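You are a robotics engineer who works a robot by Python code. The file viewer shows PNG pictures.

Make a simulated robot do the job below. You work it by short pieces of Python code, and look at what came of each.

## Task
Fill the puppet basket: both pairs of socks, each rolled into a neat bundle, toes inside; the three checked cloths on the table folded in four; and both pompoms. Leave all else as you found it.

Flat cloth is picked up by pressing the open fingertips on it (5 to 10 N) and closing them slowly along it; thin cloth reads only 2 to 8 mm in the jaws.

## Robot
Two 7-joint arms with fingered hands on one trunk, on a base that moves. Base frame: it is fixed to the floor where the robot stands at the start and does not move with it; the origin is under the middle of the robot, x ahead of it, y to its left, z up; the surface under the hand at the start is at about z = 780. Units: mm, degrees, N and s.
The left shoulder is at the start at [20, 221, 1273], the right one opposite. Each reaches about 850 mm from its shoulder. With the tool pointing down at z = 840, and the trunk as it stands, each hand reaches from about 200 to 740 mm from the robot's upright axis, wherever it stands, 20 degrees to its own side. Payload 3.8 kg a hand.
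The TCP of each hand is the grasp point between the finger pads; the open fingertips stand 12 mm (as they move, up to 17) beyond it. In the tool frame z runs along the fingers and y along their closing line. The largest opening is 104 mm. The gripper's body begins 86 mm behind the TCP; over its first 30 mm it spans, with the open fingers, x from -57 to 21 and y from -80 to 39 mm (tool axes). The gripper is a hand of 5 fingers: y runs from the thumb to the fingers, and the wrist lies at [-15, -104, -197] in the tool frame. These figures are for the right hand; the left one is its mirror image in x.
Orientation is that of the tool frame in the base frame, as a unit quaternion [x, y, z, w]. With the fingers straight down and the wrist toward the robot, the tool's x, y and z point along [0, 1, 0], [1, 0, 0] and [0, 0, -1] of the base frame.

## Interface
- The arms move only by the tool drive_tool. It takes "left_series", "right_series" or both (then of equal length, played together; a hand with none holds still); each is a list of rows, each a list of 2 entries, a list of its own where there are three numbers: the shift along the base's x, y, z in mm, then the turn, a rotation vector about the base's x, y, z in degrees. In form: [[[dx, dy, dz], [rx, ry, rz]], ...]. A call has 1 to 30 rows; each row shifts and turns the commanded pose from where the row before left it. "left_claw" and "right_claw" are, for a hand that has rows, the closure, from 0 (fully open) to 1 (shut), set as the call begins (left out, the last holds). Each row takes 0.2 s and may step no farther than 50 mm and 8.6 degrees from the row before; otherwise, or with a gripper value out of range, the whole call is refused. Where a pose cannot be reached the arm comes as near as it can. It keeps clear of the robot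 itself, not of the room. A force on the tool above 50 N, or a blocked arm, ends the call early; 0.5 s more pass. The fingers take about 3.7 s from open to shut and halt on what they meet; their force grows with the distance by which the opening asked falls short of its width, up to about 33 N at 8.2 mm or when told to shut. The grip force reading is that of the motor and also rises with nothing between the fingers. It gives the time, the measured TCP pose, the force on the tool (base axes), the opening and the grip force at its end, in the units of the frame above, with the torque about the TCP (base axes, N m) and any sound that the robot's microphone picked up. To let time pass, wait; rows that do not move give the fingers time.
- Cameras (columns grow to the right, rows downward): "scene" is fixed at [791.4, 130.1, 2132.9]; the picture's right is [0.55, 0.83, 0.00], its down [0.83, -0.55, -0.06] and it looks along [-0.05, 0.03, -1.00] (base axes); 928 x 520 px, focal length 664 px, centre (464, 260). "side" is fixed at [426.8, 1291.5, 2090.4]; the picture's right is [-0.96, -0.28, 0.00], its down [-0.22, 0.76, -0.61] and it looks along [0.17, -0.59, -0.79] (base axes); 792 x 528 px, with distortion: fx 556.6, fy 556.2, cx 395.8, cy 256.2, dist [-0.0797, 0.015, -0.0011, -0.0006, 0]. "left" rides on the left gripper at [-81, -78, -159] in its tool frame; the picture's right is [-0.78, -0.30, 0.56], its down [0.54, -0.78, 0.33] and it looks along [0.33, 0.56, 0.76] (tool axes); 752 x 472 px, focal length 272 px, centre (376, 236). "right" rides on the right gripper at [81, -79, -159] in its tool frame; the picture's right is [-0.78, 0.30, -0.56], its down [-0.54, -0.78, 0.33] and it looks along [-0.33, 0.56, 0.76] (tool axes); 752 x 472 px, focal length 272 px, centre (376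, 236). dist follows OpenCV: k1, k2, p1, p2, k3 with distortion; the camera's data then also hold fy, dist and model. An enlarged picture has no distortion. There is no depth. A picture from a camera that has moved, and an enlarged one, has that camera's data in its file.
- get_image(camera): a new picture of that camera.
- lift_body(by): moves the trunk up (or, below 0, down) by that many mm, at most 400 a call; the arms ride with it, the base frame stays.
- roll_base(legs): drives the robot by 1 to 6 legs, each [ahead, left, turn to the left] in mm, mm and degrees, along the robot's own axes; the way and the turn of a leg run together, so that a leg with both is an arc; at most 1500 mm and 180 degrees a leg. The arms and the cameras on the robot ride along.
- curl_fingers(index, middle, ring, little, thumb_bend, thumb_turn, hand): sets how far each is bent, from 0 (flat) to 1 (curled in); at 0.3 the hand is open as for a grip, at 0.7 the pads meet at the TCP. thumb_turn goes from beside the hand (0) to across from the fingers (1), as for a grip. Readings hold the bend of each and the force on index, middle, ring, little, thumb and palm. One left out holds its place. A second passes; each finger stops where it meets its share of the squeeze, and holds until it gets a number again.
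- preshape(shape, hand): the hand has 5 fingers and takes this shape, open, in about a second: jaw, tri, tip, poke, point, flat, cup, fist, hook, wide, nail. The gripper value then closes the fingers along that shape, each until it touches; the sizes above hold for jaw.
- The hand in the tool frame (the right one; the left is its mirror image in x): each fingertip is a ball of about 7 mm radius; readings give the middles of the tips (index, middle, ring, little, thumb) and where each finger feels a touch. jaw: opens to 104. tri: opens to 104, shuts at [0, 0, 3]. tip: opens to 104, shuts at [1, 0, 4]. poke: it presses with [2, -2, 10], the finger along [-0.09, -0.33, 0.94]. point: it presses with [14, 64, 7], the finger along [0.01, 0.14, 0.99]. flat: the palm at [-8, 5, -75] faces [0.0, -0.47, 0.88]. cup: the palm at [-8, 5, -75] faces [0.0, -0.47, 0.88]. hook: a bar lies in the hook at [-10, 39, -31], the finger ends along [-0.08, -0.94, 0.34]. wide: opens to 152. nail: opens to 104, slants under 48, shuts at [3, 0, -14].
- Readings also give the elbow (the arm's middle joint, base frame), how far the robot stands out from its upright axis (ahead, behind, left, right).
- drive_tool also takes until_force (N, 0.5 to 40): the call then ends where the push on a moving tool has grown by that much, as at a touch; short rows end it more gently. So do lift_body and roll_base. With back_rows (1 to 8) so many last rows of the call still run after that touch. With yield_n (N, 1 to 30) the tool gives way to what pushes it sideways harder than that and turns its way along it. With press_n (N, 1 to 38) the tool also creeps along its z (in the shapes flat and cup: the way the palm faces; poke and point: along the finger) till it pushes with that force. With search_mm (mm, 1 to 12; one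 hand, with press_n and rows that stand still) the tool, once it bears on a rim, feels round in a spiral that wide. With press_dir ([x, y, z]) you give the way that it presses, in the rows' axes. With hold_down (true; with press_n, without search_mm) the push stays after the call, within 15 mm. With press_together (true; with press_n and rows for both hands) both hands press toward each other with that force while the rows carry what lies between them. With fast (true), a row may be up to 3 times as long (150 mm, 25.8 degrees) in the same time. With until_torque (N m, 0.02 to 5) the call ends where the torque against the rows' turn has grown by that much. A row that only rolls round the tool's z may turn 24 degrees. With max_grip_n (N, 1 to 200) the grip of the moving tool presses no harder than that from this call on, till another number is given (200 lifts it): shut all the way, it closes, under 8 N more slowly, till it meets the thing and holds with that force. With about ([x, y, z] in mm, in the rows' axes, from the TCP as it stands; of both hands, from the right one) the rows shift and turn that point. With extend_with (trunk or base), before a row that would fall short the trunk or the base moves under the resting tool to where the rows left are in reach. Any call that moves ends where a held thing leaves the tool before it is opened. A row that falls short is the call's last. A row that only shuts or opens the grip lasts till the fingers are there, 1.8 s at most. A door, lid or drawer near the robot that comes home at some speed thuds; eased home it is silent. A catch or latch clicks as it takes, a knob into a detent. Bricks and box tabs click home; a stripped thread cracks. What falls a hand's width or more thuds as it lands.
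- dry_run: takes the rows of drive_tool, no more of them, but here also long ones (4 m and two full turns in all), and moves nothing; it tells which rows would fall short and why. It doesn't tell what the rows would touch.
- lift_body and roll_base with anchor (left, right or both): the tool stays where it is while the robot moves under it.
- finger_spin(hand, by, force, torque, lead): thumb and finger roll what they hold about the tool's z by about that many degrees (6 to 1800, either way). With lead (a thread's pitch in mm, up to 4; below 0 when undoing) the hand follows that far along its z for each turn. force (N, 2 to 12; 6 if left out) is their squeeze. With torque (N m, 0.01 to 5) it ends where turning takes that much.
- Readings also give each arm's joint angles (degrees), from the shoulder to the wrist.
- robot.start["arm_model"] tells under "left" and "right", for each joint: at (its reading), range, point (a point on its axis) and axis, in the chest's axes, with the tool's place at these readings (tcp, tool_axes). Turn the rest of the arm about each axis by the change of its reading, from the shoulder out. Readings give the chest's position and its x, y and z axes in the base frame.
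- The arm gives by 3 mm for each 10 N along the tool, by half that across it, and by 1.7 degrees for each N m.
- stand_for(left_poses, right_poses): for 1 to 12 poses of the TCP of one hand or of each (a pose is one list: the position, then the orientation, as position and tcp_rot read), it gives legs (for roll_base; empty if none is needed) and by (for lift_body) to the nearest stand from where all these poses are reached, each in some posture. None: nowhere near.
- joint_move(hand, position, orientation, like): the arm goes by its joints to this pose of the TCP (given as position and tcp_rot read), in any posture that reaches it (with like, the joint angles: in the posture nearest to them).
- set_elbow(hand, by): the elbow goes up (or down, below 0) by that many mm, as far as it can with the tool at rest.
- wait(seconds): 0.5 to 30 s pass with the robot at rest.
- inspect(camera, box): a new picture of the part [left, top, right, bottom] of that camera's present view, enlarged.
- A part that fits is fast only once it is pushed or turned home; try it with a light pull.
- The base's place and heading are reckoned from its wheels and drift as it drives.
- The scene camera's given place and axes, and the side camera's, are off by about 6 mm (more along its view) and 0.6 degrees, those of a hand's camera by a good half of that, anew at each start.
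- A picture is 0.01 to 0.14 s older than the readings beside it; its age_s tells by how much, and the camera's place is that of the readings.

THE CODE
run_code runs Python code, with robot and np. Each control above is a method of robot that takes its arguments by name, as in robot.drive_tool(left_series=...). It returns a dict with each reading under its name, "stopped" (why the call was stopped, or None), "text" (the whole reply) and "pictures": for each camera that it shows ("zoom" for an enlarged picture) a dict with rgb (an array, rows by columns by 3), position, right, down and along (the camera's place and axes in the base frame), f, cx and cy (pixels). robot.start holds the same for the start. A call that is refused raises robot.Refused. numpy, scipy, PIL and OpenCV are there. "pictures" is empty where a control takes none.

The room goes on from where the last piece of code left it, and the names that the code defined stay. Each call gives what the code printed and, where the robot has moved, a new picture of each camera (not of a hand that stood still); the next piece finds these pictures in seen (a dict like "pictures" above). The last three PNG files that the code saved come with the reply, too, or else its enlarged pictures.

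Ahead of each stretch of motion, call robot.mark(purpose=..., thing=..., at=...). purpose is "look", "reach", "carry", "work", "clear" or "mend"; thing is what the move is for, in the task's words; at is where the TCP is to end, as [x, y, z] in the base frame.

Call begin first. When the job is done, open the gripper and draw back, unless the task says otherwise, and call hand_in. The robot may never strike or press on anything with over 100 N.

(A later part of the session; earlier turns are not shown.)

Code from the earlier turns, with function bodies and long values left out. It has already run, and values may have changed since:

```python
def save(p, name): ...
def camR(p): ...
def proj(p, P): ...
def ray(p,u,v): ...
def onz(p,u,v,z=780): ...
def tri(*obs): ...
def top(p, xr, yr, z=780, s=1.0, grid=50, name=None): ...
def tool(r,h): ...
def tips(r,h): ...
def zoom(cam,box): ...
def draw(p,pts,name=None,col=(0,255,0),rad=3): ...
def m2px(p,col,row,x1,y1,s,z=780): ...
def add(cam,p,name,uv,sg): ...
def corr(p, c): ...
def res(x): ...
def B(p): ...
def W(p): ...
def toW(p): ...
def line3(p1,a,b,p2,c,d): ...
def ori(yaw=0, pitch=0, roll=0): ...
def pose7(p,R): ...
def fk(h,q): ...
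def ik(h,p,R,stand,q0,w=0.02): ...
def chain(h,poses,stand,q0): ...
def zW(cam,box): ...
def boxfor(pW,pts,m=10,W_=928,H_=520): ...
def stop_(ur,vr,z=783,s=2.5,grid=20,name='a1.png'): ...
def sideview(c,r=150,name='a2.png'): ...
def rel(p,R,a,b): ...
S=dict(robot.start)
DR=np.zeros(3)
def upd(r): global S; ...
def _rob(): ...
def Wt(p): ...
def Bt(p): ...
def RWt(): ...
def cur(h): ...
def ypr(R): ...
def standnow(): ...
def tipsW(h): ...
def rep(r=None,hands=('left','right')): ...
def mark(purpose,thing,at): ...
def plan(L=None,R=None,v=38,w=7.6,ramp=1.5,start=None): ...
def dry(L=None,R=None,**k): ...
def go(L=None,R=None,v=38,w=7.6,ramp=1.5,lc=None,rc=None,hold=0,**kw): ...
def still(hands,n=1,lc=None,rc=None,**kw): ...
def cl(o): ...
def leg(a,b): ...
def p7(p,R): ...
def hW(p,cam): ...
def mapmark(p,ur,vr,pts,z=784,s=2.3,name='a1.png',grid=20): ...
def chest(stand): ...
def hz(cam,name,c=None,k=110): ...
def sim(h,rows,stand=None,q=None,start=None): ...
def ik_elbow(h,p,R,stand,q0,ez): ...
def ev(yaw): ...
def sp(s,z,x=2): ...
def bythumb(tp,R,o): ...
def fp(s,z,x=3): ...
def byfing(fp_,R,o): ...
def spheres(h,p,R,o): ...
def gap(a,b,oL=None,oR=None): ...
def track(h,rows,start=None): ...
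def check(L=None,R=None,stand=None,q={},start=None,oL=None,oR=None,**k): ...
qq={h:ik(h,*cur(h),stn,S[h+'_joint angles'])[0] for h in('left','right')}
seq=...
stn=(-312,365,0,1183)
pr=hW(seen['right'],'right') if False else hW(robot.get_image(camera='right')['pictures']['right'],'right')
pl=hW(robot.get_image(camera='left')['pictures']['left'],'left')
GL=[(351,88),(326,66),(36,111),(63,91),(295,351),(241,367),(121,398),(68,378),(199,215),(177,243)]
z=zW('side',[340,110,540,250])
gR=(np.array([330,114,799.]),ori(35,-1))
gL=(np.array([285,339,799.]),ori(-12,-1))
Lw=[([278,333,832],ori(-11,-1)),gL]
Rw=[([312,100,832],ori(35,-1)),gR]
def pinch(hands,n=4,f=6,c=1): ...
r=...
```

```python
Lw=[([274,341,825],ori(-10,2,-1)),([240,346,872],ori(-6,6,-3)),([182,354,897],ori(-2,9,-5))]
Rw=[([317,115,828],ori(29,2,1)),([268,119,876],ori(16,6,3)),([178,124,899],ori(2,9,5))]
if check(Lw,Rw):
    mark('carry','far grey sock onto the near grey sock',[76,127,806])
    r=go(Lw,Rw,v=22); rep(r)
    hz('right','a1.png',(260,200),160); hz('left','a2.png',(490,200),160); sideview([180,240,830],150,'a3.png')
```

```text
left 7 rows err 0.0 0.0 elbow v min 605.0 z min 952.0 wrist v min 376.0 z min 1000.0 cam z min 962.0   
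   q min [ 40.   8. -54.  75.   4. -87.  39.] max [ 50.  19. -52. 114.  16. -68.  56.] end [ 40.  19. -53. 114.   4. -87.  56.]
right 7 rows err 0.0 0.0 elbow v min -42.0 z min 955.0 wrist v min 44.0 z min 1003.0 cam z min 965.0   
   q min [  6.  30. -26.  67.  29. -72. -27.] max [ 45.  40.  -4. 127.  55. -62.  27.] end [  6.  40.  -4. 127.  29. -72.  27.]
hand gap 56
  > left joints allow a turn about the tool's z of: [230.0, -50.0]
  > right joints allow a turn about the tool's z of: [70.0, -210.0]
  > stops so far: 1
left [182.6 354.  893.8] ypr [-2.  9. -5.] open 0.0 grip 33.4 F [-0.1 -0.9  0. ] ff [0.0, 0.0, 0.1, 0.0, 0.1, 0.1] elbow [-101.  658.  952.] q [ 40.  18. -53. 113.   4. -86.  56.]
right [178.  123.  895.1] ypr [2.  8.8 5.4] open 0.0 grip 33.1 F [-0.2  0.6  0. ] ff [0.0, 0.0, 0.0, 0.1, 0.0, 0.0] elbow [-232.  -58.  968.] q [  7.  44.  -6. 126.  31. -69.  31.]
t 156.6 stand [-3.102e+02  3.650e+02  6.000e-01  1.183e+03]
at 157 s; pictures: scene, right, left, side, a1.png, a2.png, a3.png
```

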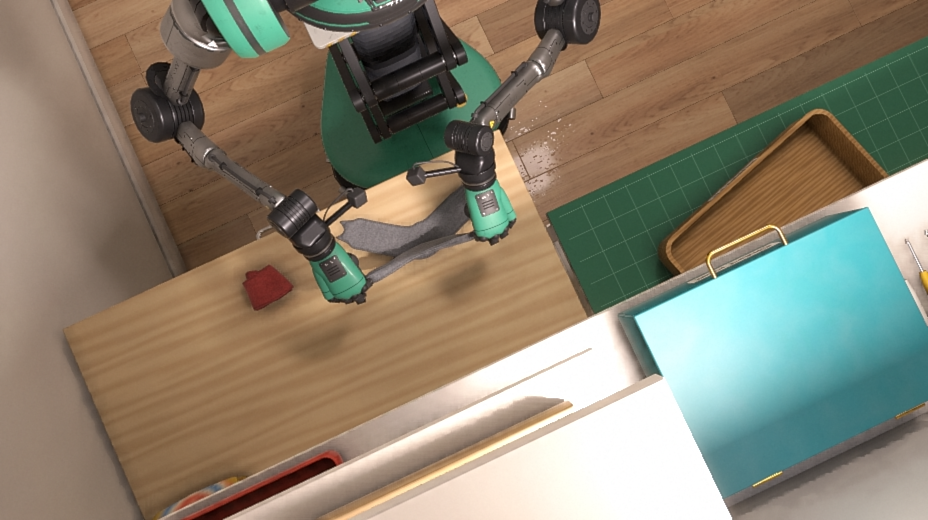

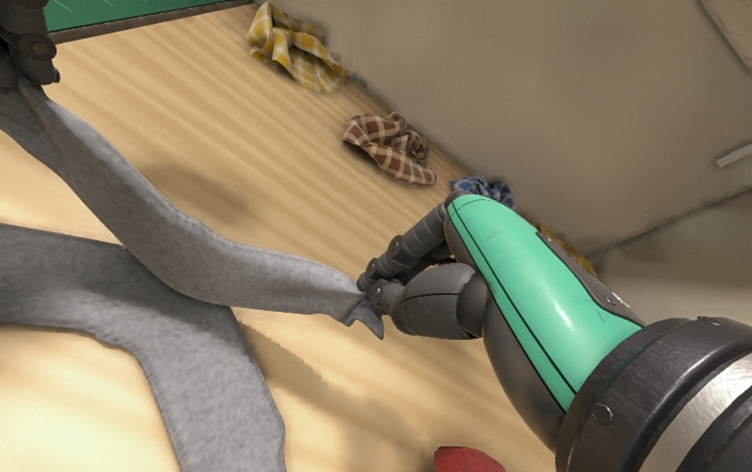

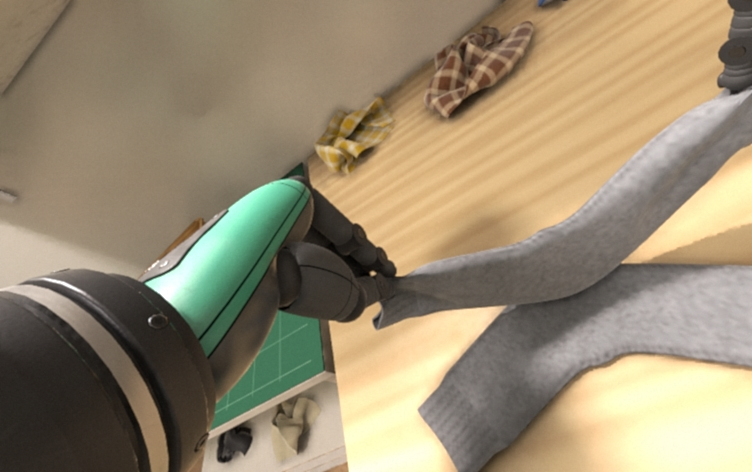

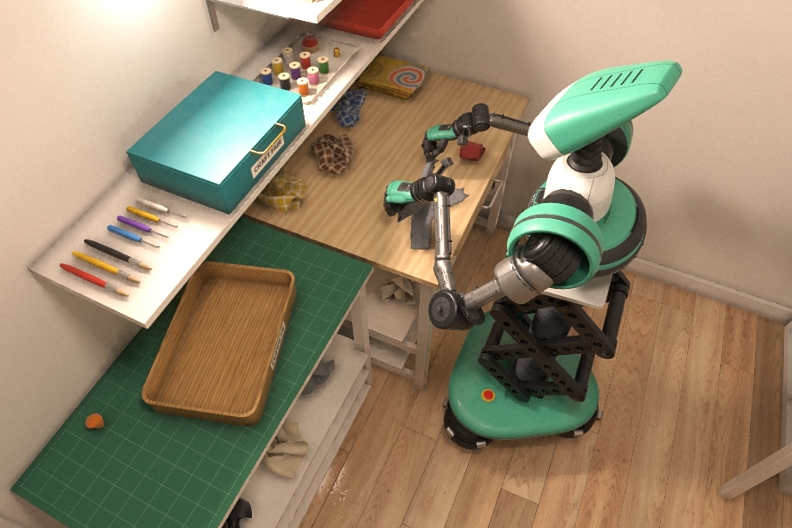

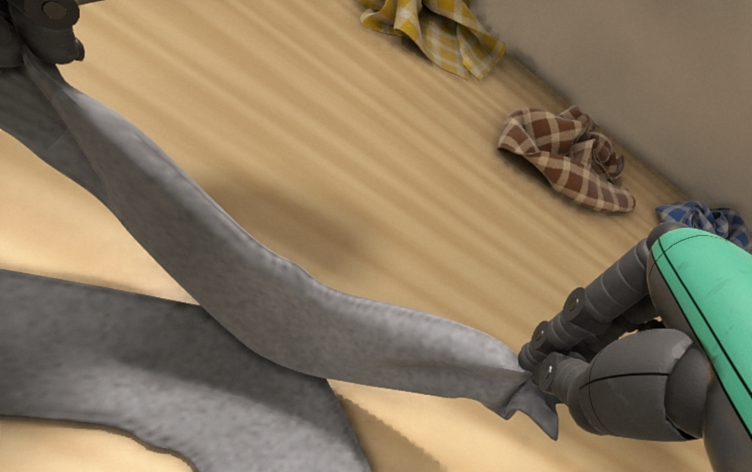

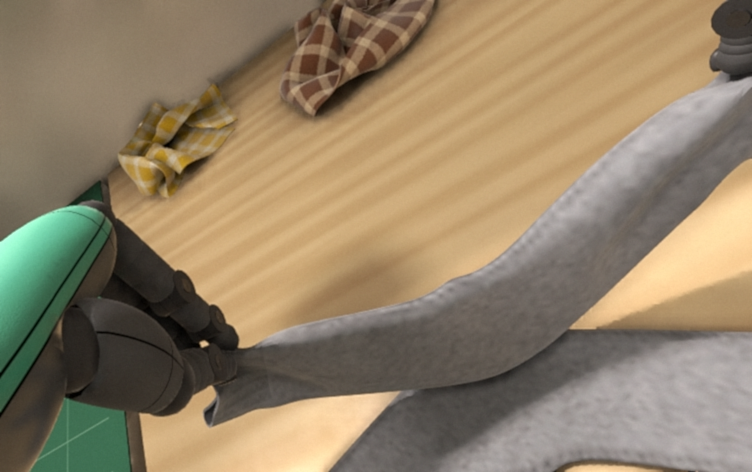

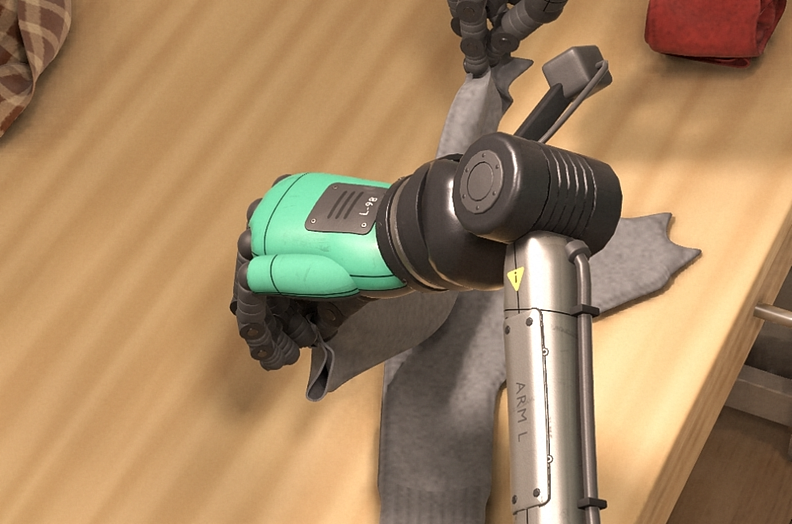

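```python
pr=hz('right','a1.png',(260,200),160); pl=hz('left','a2.png',(490,200),160)
for a in [(240,345),(275,365),(310,376)]:
    print(a,[tri((pr,*a),(pl,*b)) for b in [(470,381),(500,372),(530,356),(560,335)]])
stop_((20,260),(60,420),z=795,s=3,grid=20,name='a3.png');
```

```text
(240, 345) [(array([155.7, 252.7, 785.2]), [2.8, 2.8]), (array([144.2, 244. , 817.8]), [3.6, 3.6]), (array([135.9, 236.6, 845.3]), [3.1, 3.1]), (array([129.8, 230.5, 868.3]), [1.9, 1.9])]
(275, 365) [(array([174.6, 243.5, 723.4]), [2.5, 2.5]), (array([158. , 234.5, 771.9]), [3.5, 3.5]), (array([146.3, 227.2, 810.7]), [2.9, 2.9]), (array([137.9, 221.4, 841.6]), [1.5, 1.5])]
(310, 376) [(array([203.6, 230.6, 639.4]), [5.2, 5.2]), (array([177.9, 222. , 714.4]), [6.0, 6.0]), (array([161. , 215.5, 769.3]), [4.8, 4.8]), (array([149.1, 210.5, 810.7]), [2.9, 2.9])]
at 157 s; pictures: a1.png, a2.png, a3.png
```

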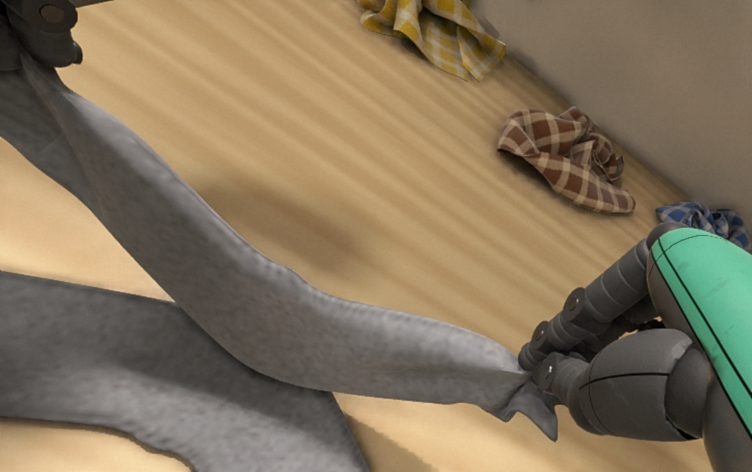

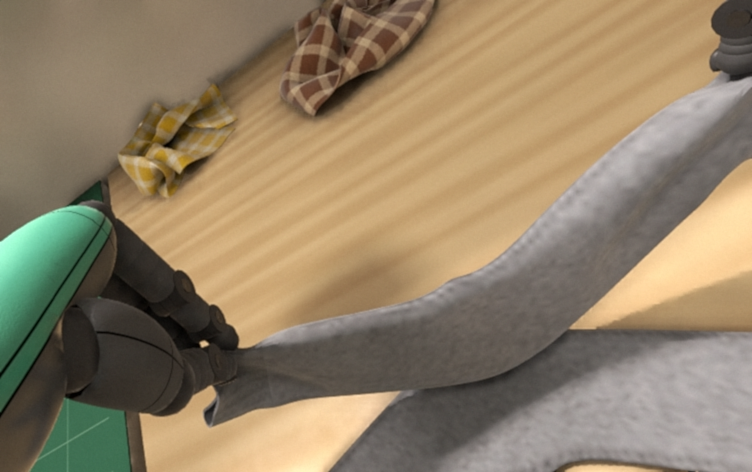

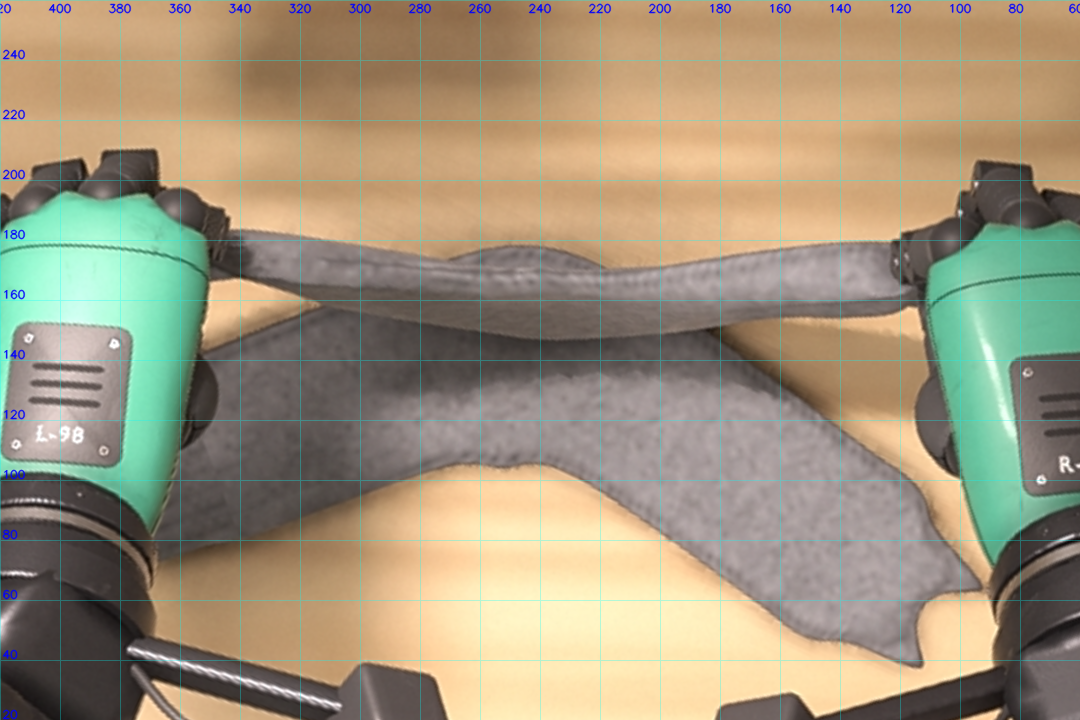

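```python
Lw=[([203,356,892],ori(-2,17,-5)),([194,358,878],ori(-1,18,-5)),([156,361,868],ori(1,17,-6))]
Rw=[([198,125,894],ori(1,17,5)),([188,126,880],ori(-1,18,5)),([144,127,870],ori(-6,17,6))]
Lw2=[([120,365,842],ori(3,14,-8)),([101,368,808],ori(5,10,-8))]
Rw2=[([100,128,843],ori(-11,14,8)),([76,128,810],ori(-14,10,8))]
if check(Lw+Lw2,Rw+Rw2):
    d=dry(Lw+Lw2,Rw+Rw2)
    r=go(Lw,Rw,v=[10,8,12],w=4); rep(r)
    stop_((20,260),(60,420),z=795,s=3,grid=20,name='a3.png'); hz('right','a1.png',(260,200),160)
```

```text
left 7 rows err 0.0 0.0 elbow v min 660.0 z min 921.0 wrist v min 391.0 z min 980.0 cam z min 960.0   
   q min [ 23.  19. -61. 113. -14. -84.  57.] max [ 40.  26. -53. 123.   2. -79.  72.] end [ 23.  26. -61. 121. -14. -82.  72.]
right 7 rows err 0.0 0.0 elbow v min -54.0 z min 946.0 wrist v min 86.0 z min 982.0 cam z min 962.0   
   q min [-25.  30.  -7. 125.  -0. -67.  31.] max [  7.  44.  -1. 139.  29. -59.  45.] end [-25.  30.  -2. 138.  -0. -59.  45.]
hand gap 44
dry 7 rows: every row is in reach
left fingertips at the last pose, as now bent (base frame): [[641.0, 242.0, 805.0], [638.0, 260.0, 803.0], [640.0, 278.0, 803.0], [641.0, 294.0, 814.0], [630.0, 249.0, 804.0]]
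right fingertips at the last pose, as now bent (base frame): [[586.0, 22.0, 807.0], [580.0, 3.0, 804.0], [567.0, -8.0, 806.0], [561.0, -24.0, 817.0], [579.0, 15.0, 809.0]]
  > left joints allow a turn about the tool's z of: [260.0, -70.0]
  > right joints allow a turn about the tool's z of: [100.0, -50.0]
  > stops so far: 1
left [155.9 361.1 868. ] ypr [ 0.9 17.  -6. ] open 0.0 grip 33.2 F [-0.3 -1.4 -0.3] ff [0.0, 0.1, 0.0, 0.0, 0.1, 0.0] elbow [-139.  680.  935.] q [ 32.  23. -58. 119. -11. -81.  65.]
right [144.1 127.8 870.8] ypr [-5.8 17.2  6.1] open 0.0 grip 32.9 F [0.1 0.4 0.2] ff [0.1, 0.1, 0.1, 0.0, 0.0, 0.0] elbow [-303.  -33.  948.] q [-10.  38.  -3. 134.   9. -60.  39.]
t 159.1 stand [-3.1020e+02  3.6500e+02  6.0000e-01  1.1831e+03]
at 159 s; pictures: scene, right, left, side, a3.png, a1.png
```

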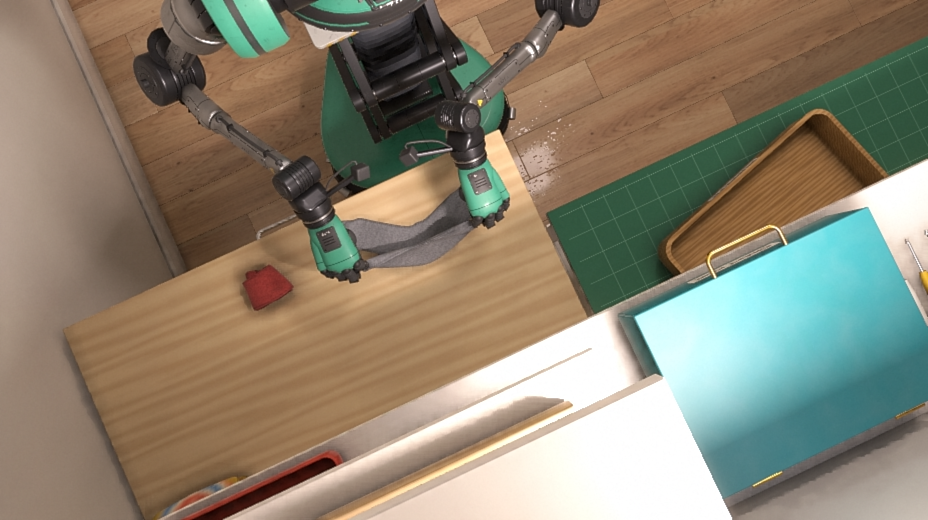

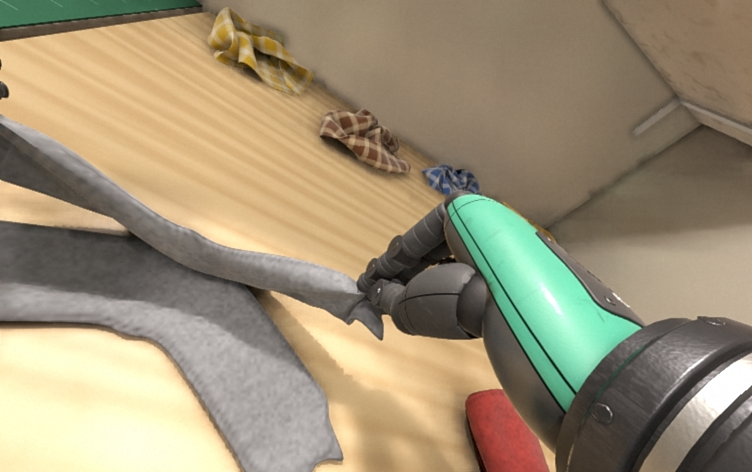

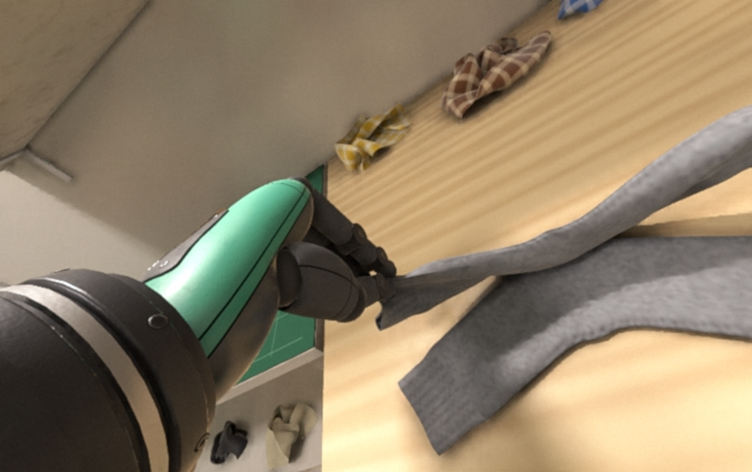

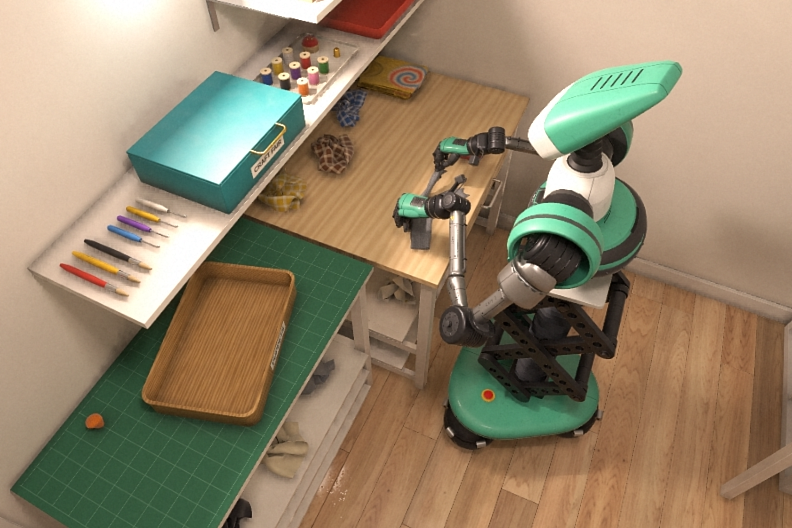

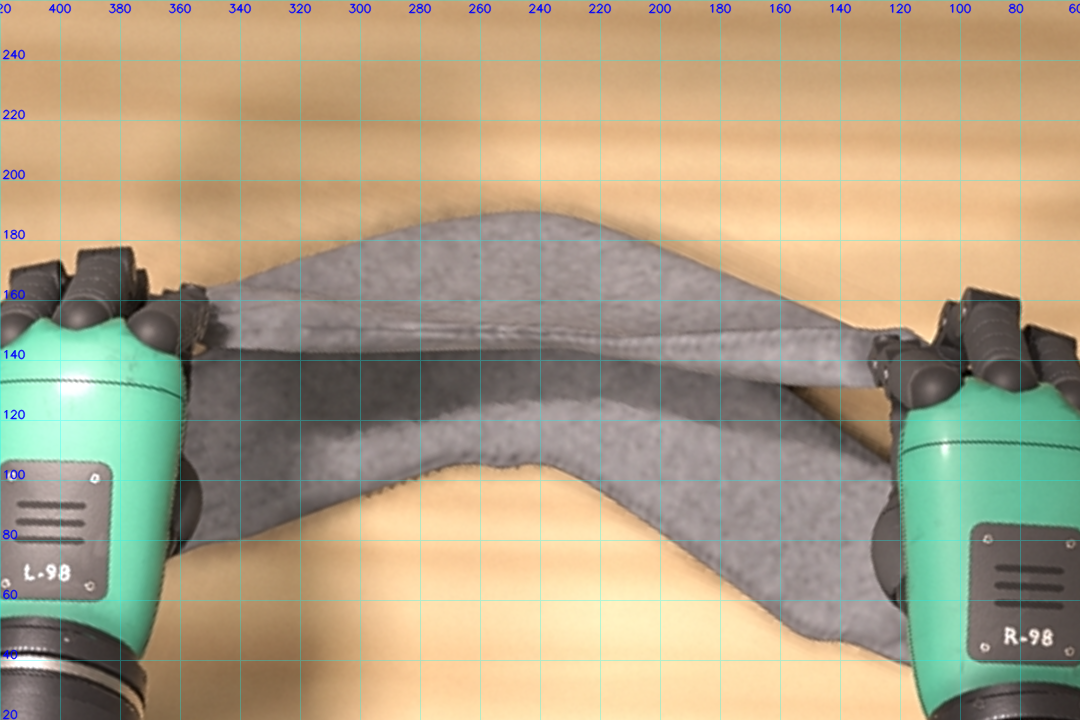

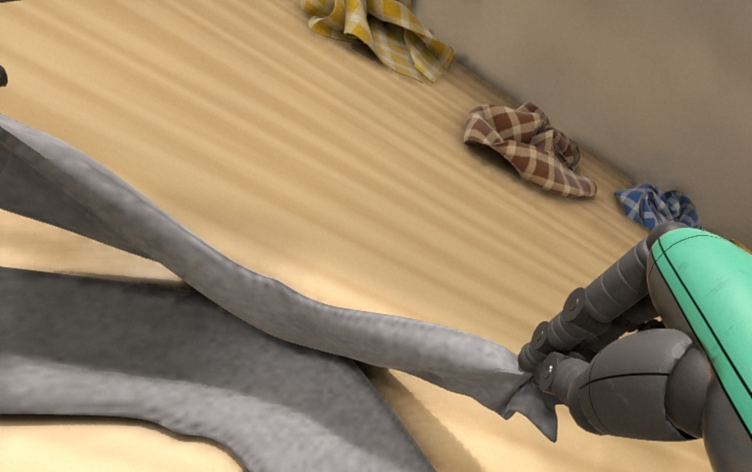

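```python
Lw2=[([128,364,850],ori(3,15,-7)),([112,365,826],ori(4,13,-8)),([90,366,806],ori(6,10,-8))]
Rw2=[([108,128,852],ori(-10,15,7)),([88,129,828],ori(-13,13,8)),([65,131,808],ori(-15,10,8))]
if check(Lw2,Rw2):
    r=go(Lw2,Rw2,v=11,w=4); rep(r)
    stop_((10,250),(60,420),z=790,s=3,grid=20,name='a3.png'); hz('right','a1.png',(340,270),120); hz('left','a2.png',(410,270),120)
```

```text
left 5 rows err 0.0 0.0 elbow v min 682.0 z min 918.0 wrist v min 394.0 z min 978.0 cam z min 958.0   
   q min [ 22.  24. -62. 120. -16. -83.  66.] max [ 31.  25. -58. 122. -11. -82.  73.] end [ 22.  25. -62. 122. -16. -83.  73.]
right 5 rows err 0.0 0.0 elbow v min -31.0 z min 948.0 wrist v min 110.0 z min 980.0 cam z min 960.0   
   q min [-28.  30.  -3. 136.  -3. -60.  40.] max [-13.  37.  -1. 139.   8. -59.  47.] end [-28.  30.  -3. 139.  -3. -59.  47.]
hand gap 35
  > left joints allow a turn about the tool's z of: [270.0, -70.0]
  > right joints allow a turn about the tool's z of: [60.0, -60.0]
  > stops so far: 1
left [ 90.3 365.6 805.9] ypr [ 5.8 10.  -7.8] open 0.0 grip 33.4 F [ 0.1 -1.1  0.2] ff [0.1, 0.1, 0.0, 0.0, 0.0, 0.0] elbow [-184.  688.  919.] q [ 22.  25. -61. 121. -16. -83.  73.]
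right [ 65.6 130.6 807.8] ypr [-15.2  10.    7.6] open 0.0 grip 32.8 F [0.3 0.2 0. ] ff [0.0, 0.0, 0.0, 0.2, 0.0, 0.1] elbow [-378.   -3.  951.] q [-27.  30.  -3. 139.  -4. -60.  48.]
t 162.0 stand [-3.1020e+02  3.6500e+02  6.0000e-01  1.1829e+03]
at 162 s; pictures: scene, right, left, side, a3.png, a1.png, a2.png
```

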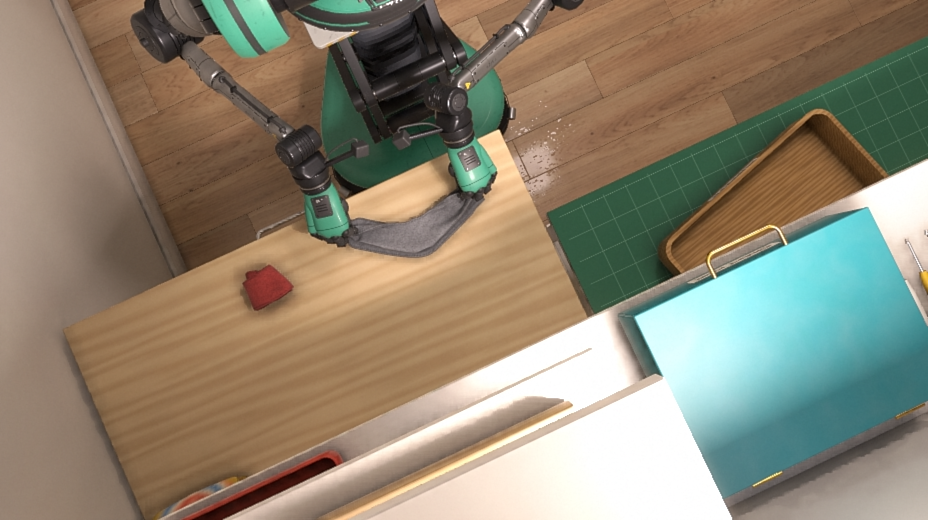

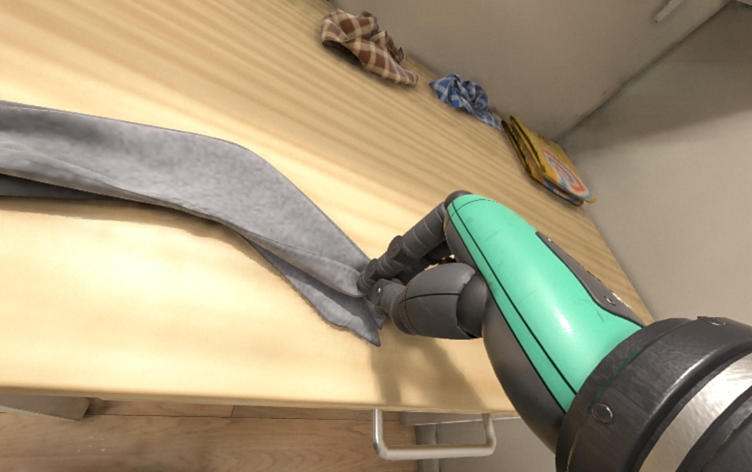

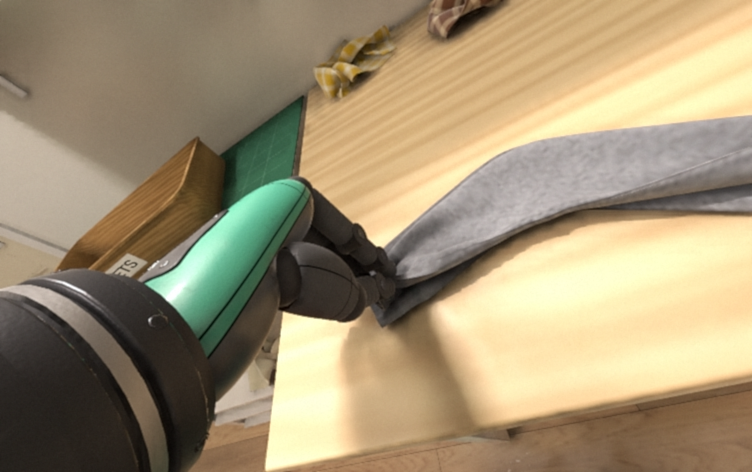

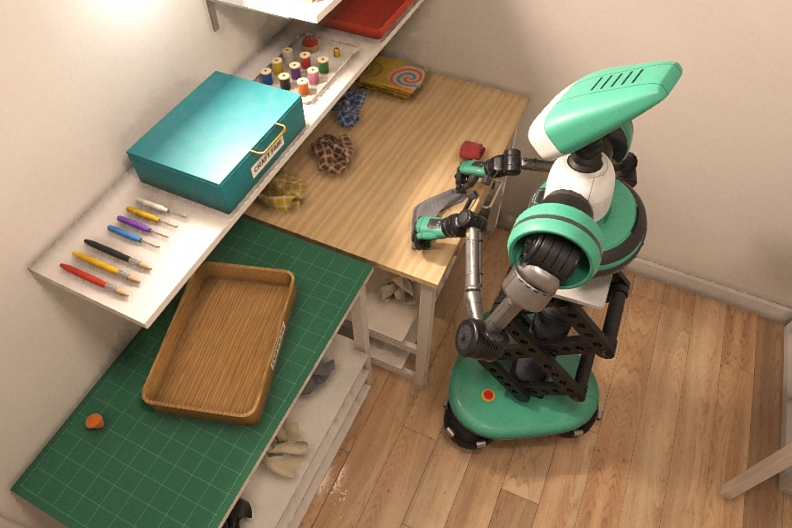

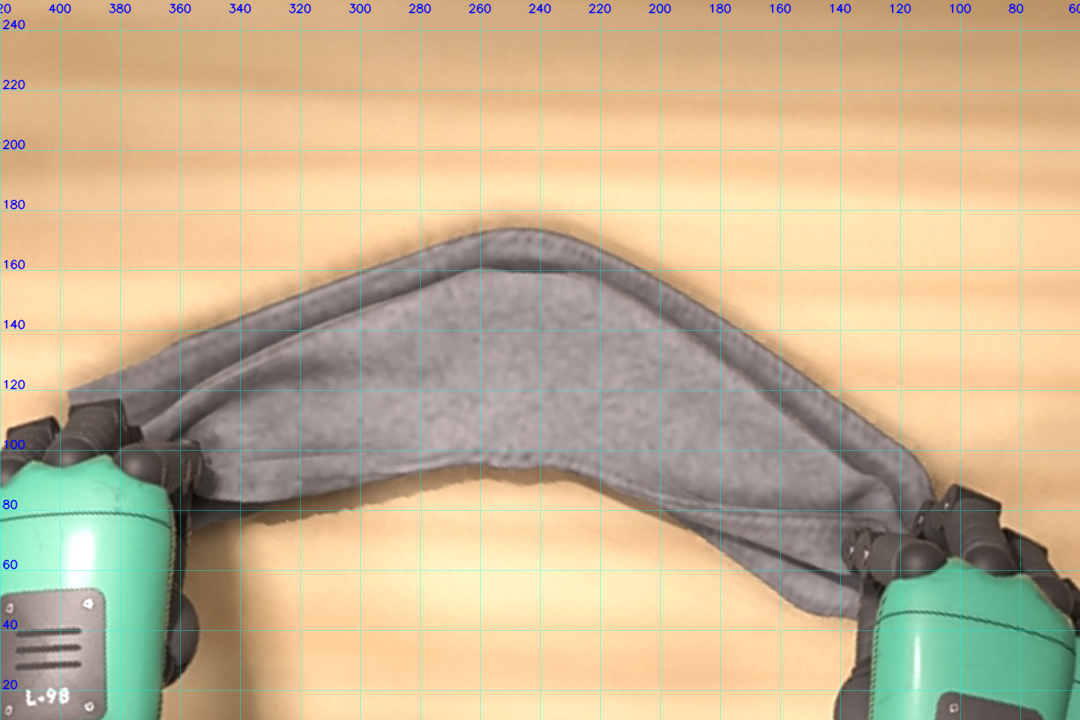

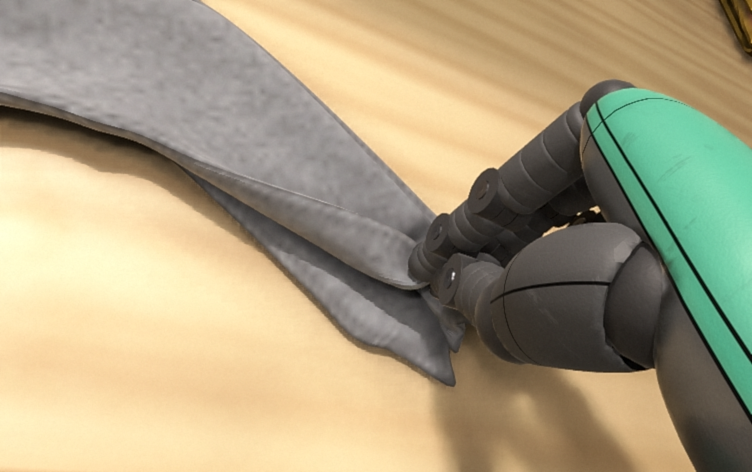

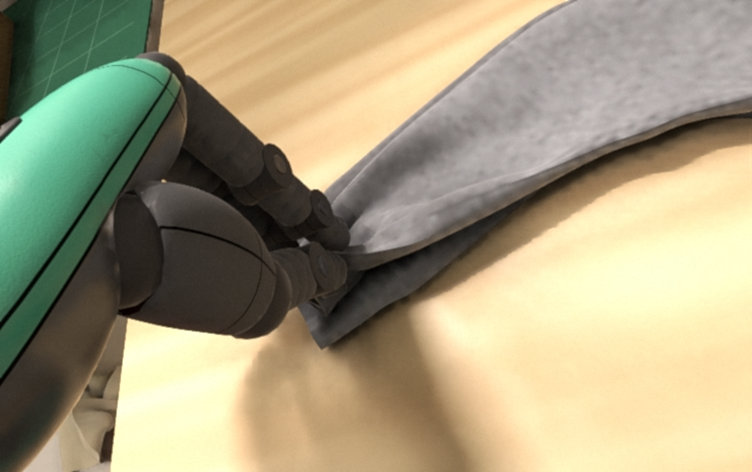

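```python
Lw=[([95,366,807],ori(6,10,-8)),([99,367,810],ori(6,10,-8))]
Rw=[([69,130,809],ori(-15,10,8)),([73,129,812],ori(-15,10,8))]
Lw2=[([108,380,845],ori(-5,6,-4)),([125,440,865],ori(-35,2,0))]
Rw2=[([80,120,845],ori(0,6,4)),([62,90,850],ori(42,2,0))]
if check(Lw+Lw2,Rw+Rw2,oL=25,oR=25):
    mark('clear','upper grey sock',Rw2[-1][0])
    r=go(Lw,Rw,v=2,ramp=0.5,lc=cl(24),rc=cl(30)); r=go(Lw2,Rw2,v=22,w=7.6); rep(r)
    stop_((10,220),(60,420),z=788,s=3,grid=20,name='a3.png'); hz('right','a1.png',(340,230),120); hz('left','a2.png',(450,200),150)
```

```text
left 10 rows err 0.0 0.0 elbow v min 688.0 z min 919.0 wrist v min 394.0 z min 979.0 cam z min 960.0   
   q min [ 22.  25. -61. 121. -15. -85.  25.] max [ 36.  46. -49. 126.  38. -68.  73.] end [ 36.  46. -49. 125.  38. -68.  25.]
right 10 rows err 0.0 0.0 elbow v min -119.0 z min 952.0 wrist v min 4.0 z min 981.0 cam z min 962.0   
   q min [-31.  31.  -3. 129.  -3. -64. -20.] max [-22.  62.  20. 140.  73. -51.  47.] end [-31.  62.  20. 129.  73. -52. -20.]
hand gap 36
  > left joints allow a turn about the tool's z of: [200.0, -70.0]
  > right joints allow a turn about the tool's z of: [100.0, -180.0]
  > stops so far: 1
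left [124.8 440.1 865.2] ypr [-34.9   2.4   0.1] open 25.8 grip 0.1 F [ 0.1 -0.6  0.3] ff [0.0, 0.0, 0.0, 0.0, 0.0, 0.1] elbow [-147.  780.  998.] q [ 36.  45. -48. 124.  38. -68.  25.]
right [ 63.   90.4 850.1] ypr [42.1  2.4 -0. ] open 30.0 grip 0.1 F [0.1 0.3 0.4] ff [0.0, 0.0, 0.0, 0.1, 0.0, 0.0] elbow [-311. -126. 1073.] q [-32.  65.  20. 129.  74. -49. -19.]
t 166.0 stand [-3.1020e+02  3.6500e+02  6.0000e-01  1.1833e+03]
at 166 s; pictures: scene, right, left, side, a3.png, a1.png, a2.png
```

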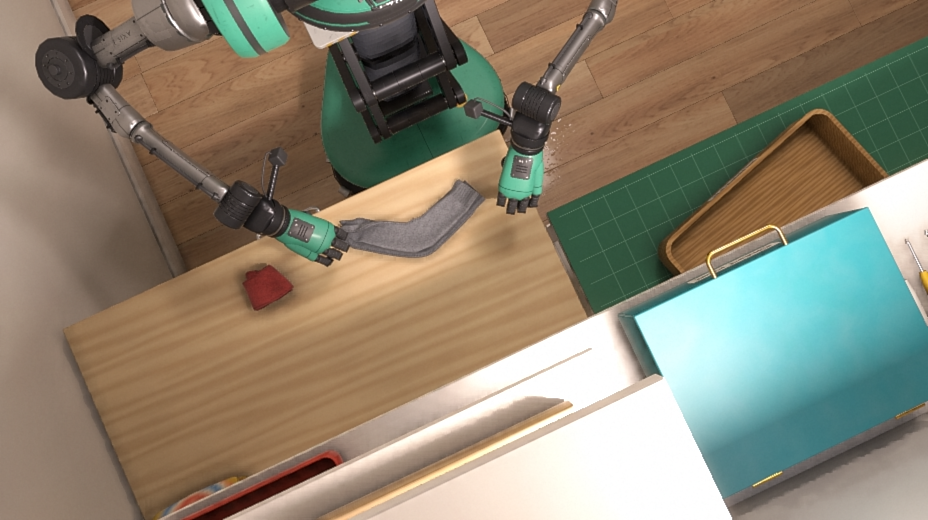

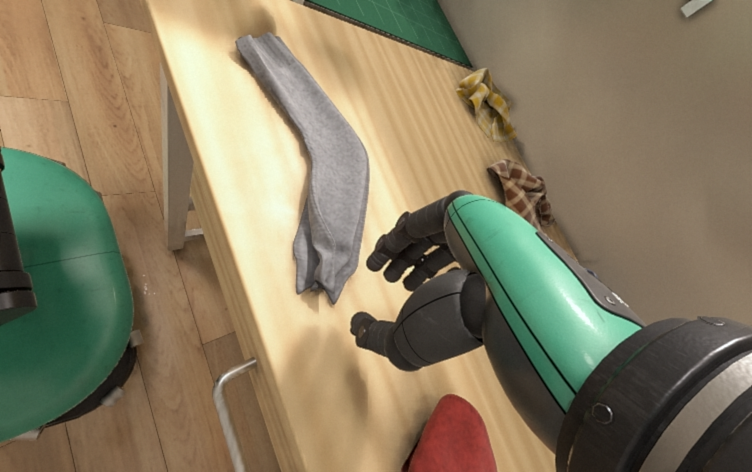

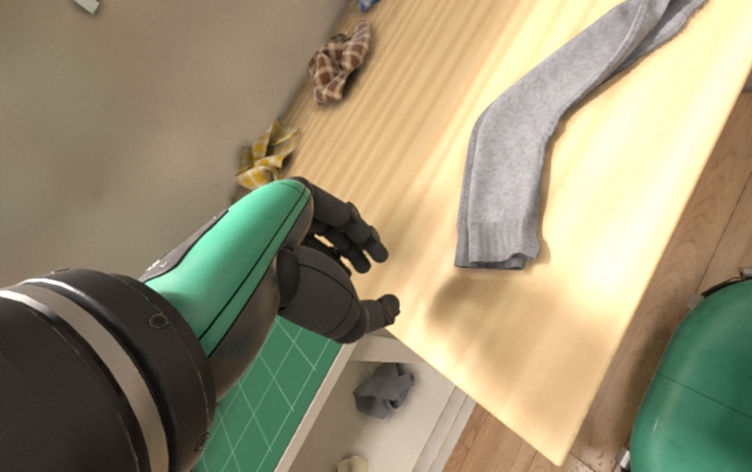

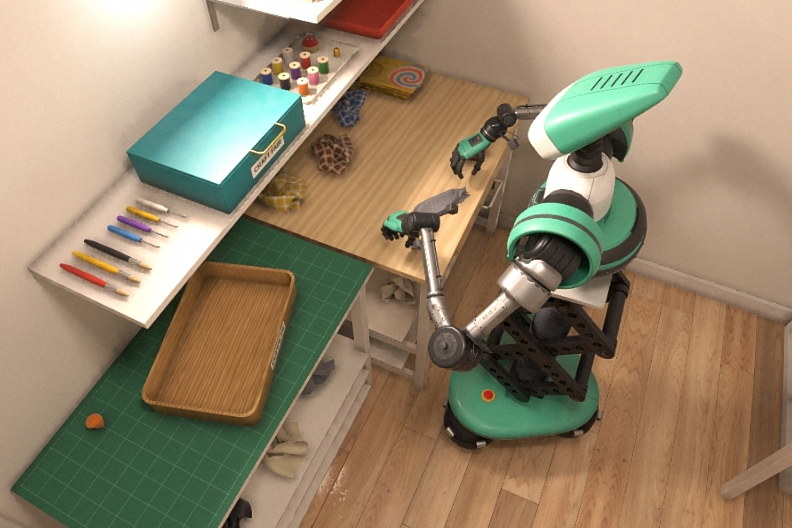

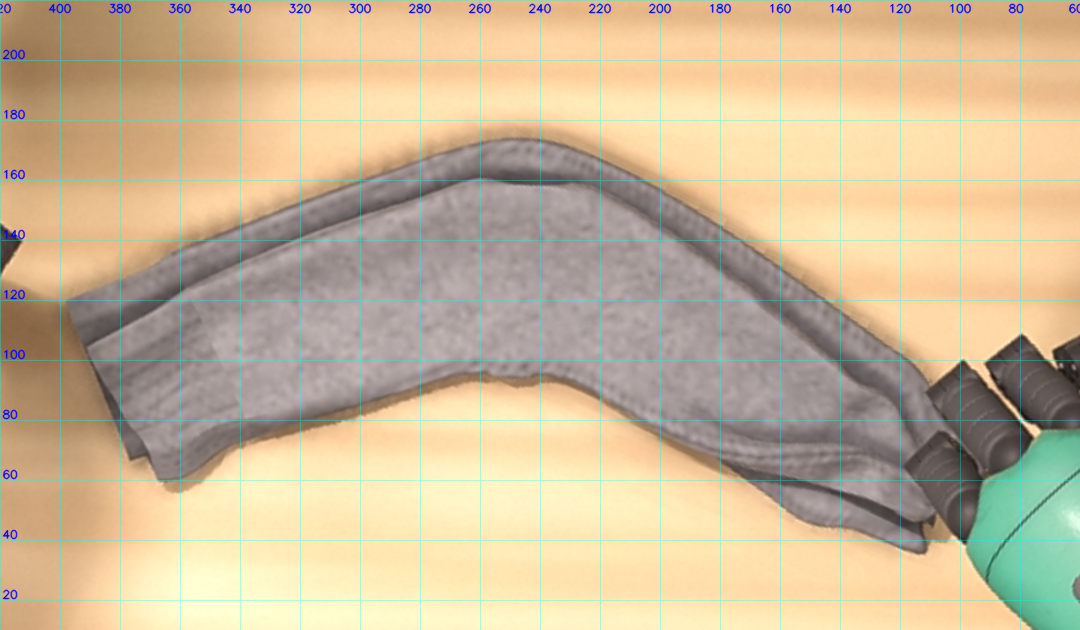

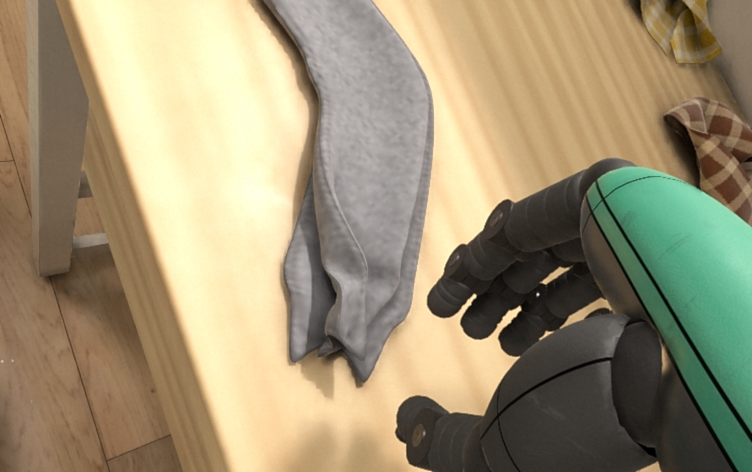

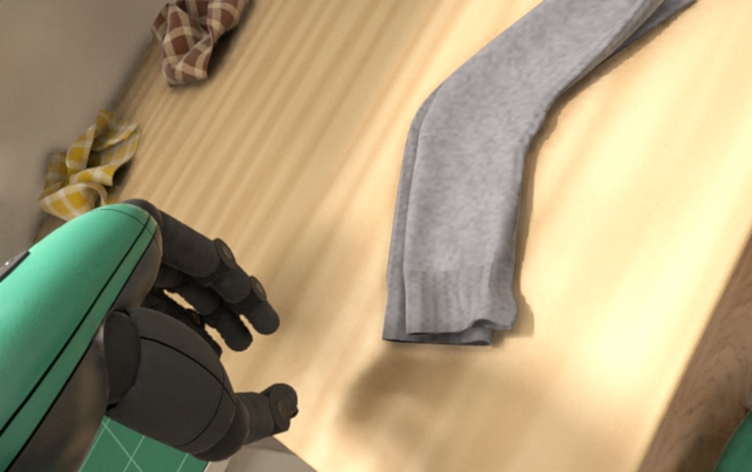

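```python
e,n_=ev(54); T0=np.array([48,101,0])
Rw=[(sp(34,825,-2),ori(52,2)),(sp(39,801,-2),ori(54,1.5))]
Rf=[(sp(43,815,-1),ori(54,-8)),(sp(62,828,0),ori(55,-27)),(sp(88,817,0),ori(56,-44))]
if check(None,Rw+Rf):
    mark('reach','toes of the grey socks',sp(39,795))
    r=go(None,Rw,v=[22,12],rc=cl(26))
    r=pinch(('right',)); hz('right','a1.png',(370,290),100)
```

```text
right 10 rows err 0.0 0.0 elbow v min -129.0 z min 984.0 wrist v min 14.0 z min 999.0 cam z min 961.0   
   q min [ -30.   34.  -46.  101.   47. -109.  -28.] max [ 42.  67.  16. 129.  75. -48. -11.] end [  42.   34.  -46.  101.   47. -109.  -11.]
hand gap 125
right pressed z 796.7 F 5.5 tips z [793.6 793.8 797.3 809.4 792.7]
  > right joints allow a turn about the tool's z of: [140.0, -180.0]
  > stops so far: 1
right [ 72.3 131.8 796.2] ypr [54.1  1.4 -0.1] open 0.0 grip 32.4 F [-1.6 -0.8  7.6] ff [0.0, 0.1, 0.0, 0.0, 0.0, 0.0] elbow [-260. -125. 1060.] q [ -6.  68. -13. 120.  76. -45. -28.]
t 171.3 stand [-3.1020e+02  3.6500e+02  6.0000e-01  1.1828e+03]
at 171 s; pictures: scene, right, side, a1.png
```

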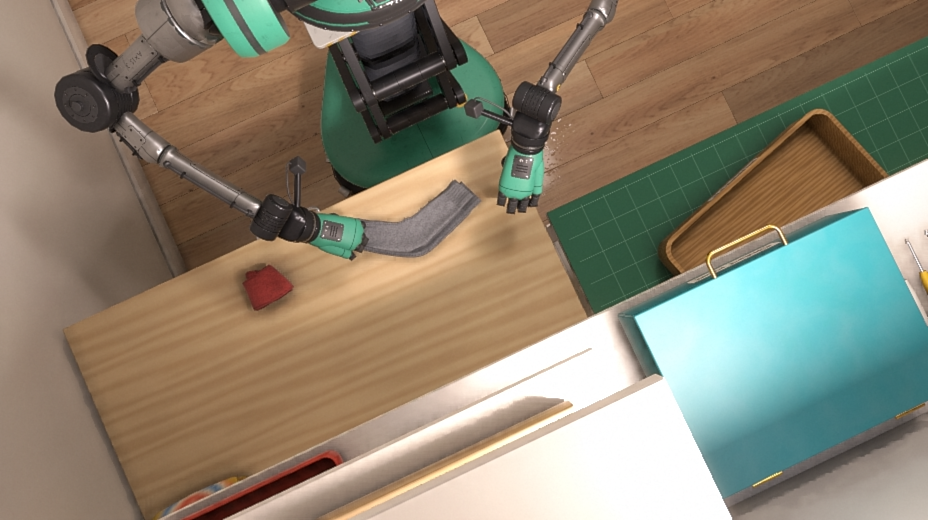

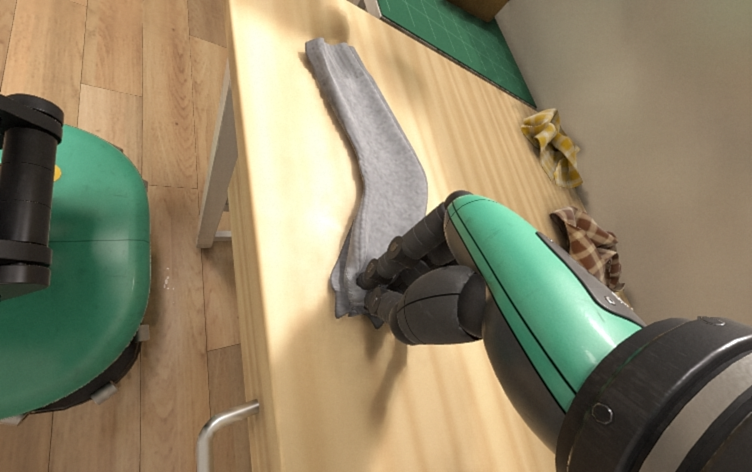

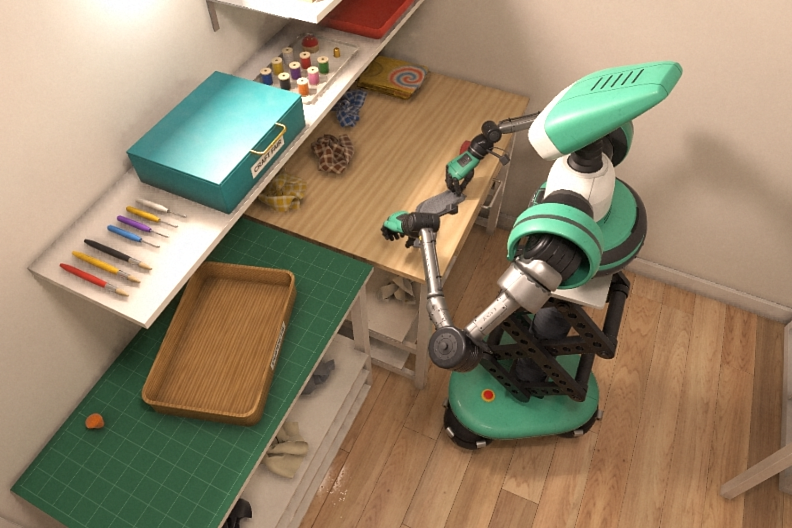

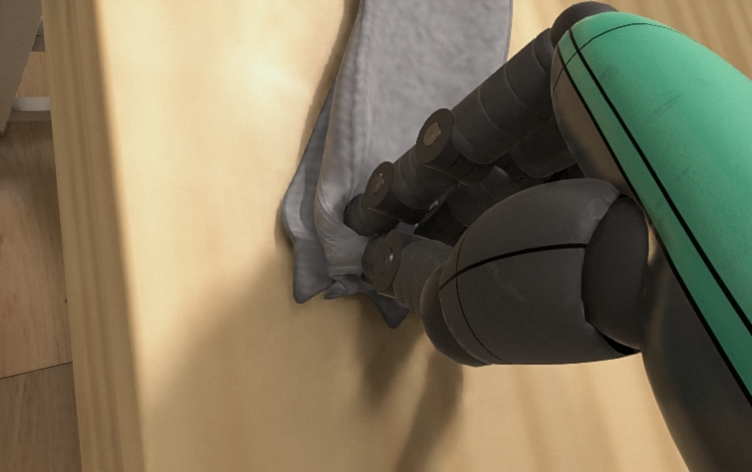

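```python
mark('work','roll the grey socks',Rf[-1][0])
r=go(None,Rf[:1],v=8,w=5); rep(r,('right',)); hz('right','a1.png',(370,290),100); sideview([70,130,800],70,'a2.png');
```

```text
> right joints allow a turn about the tool's z of: [130.0, -180.0]
  > stops so far: 1
right [ 73.8 134.8 812. ] ypr [54.1 -8.1  0.3] open 0.0 grip 32.7 F [0.2 0.3 0. ] ff [0.1, 0.0, 0.0, 0.0, 0.0, 0.0] elbow [-233. -115. 1044.] q [  7.  64. -20. 122.  68. -61. -19.]
t 172.4 stand [-3.1020e+02  3.6500e+02  6.0000e-01  1.1827e+03]
at 172 s; pictures: scene, right, side, a1.png, a2.png
```

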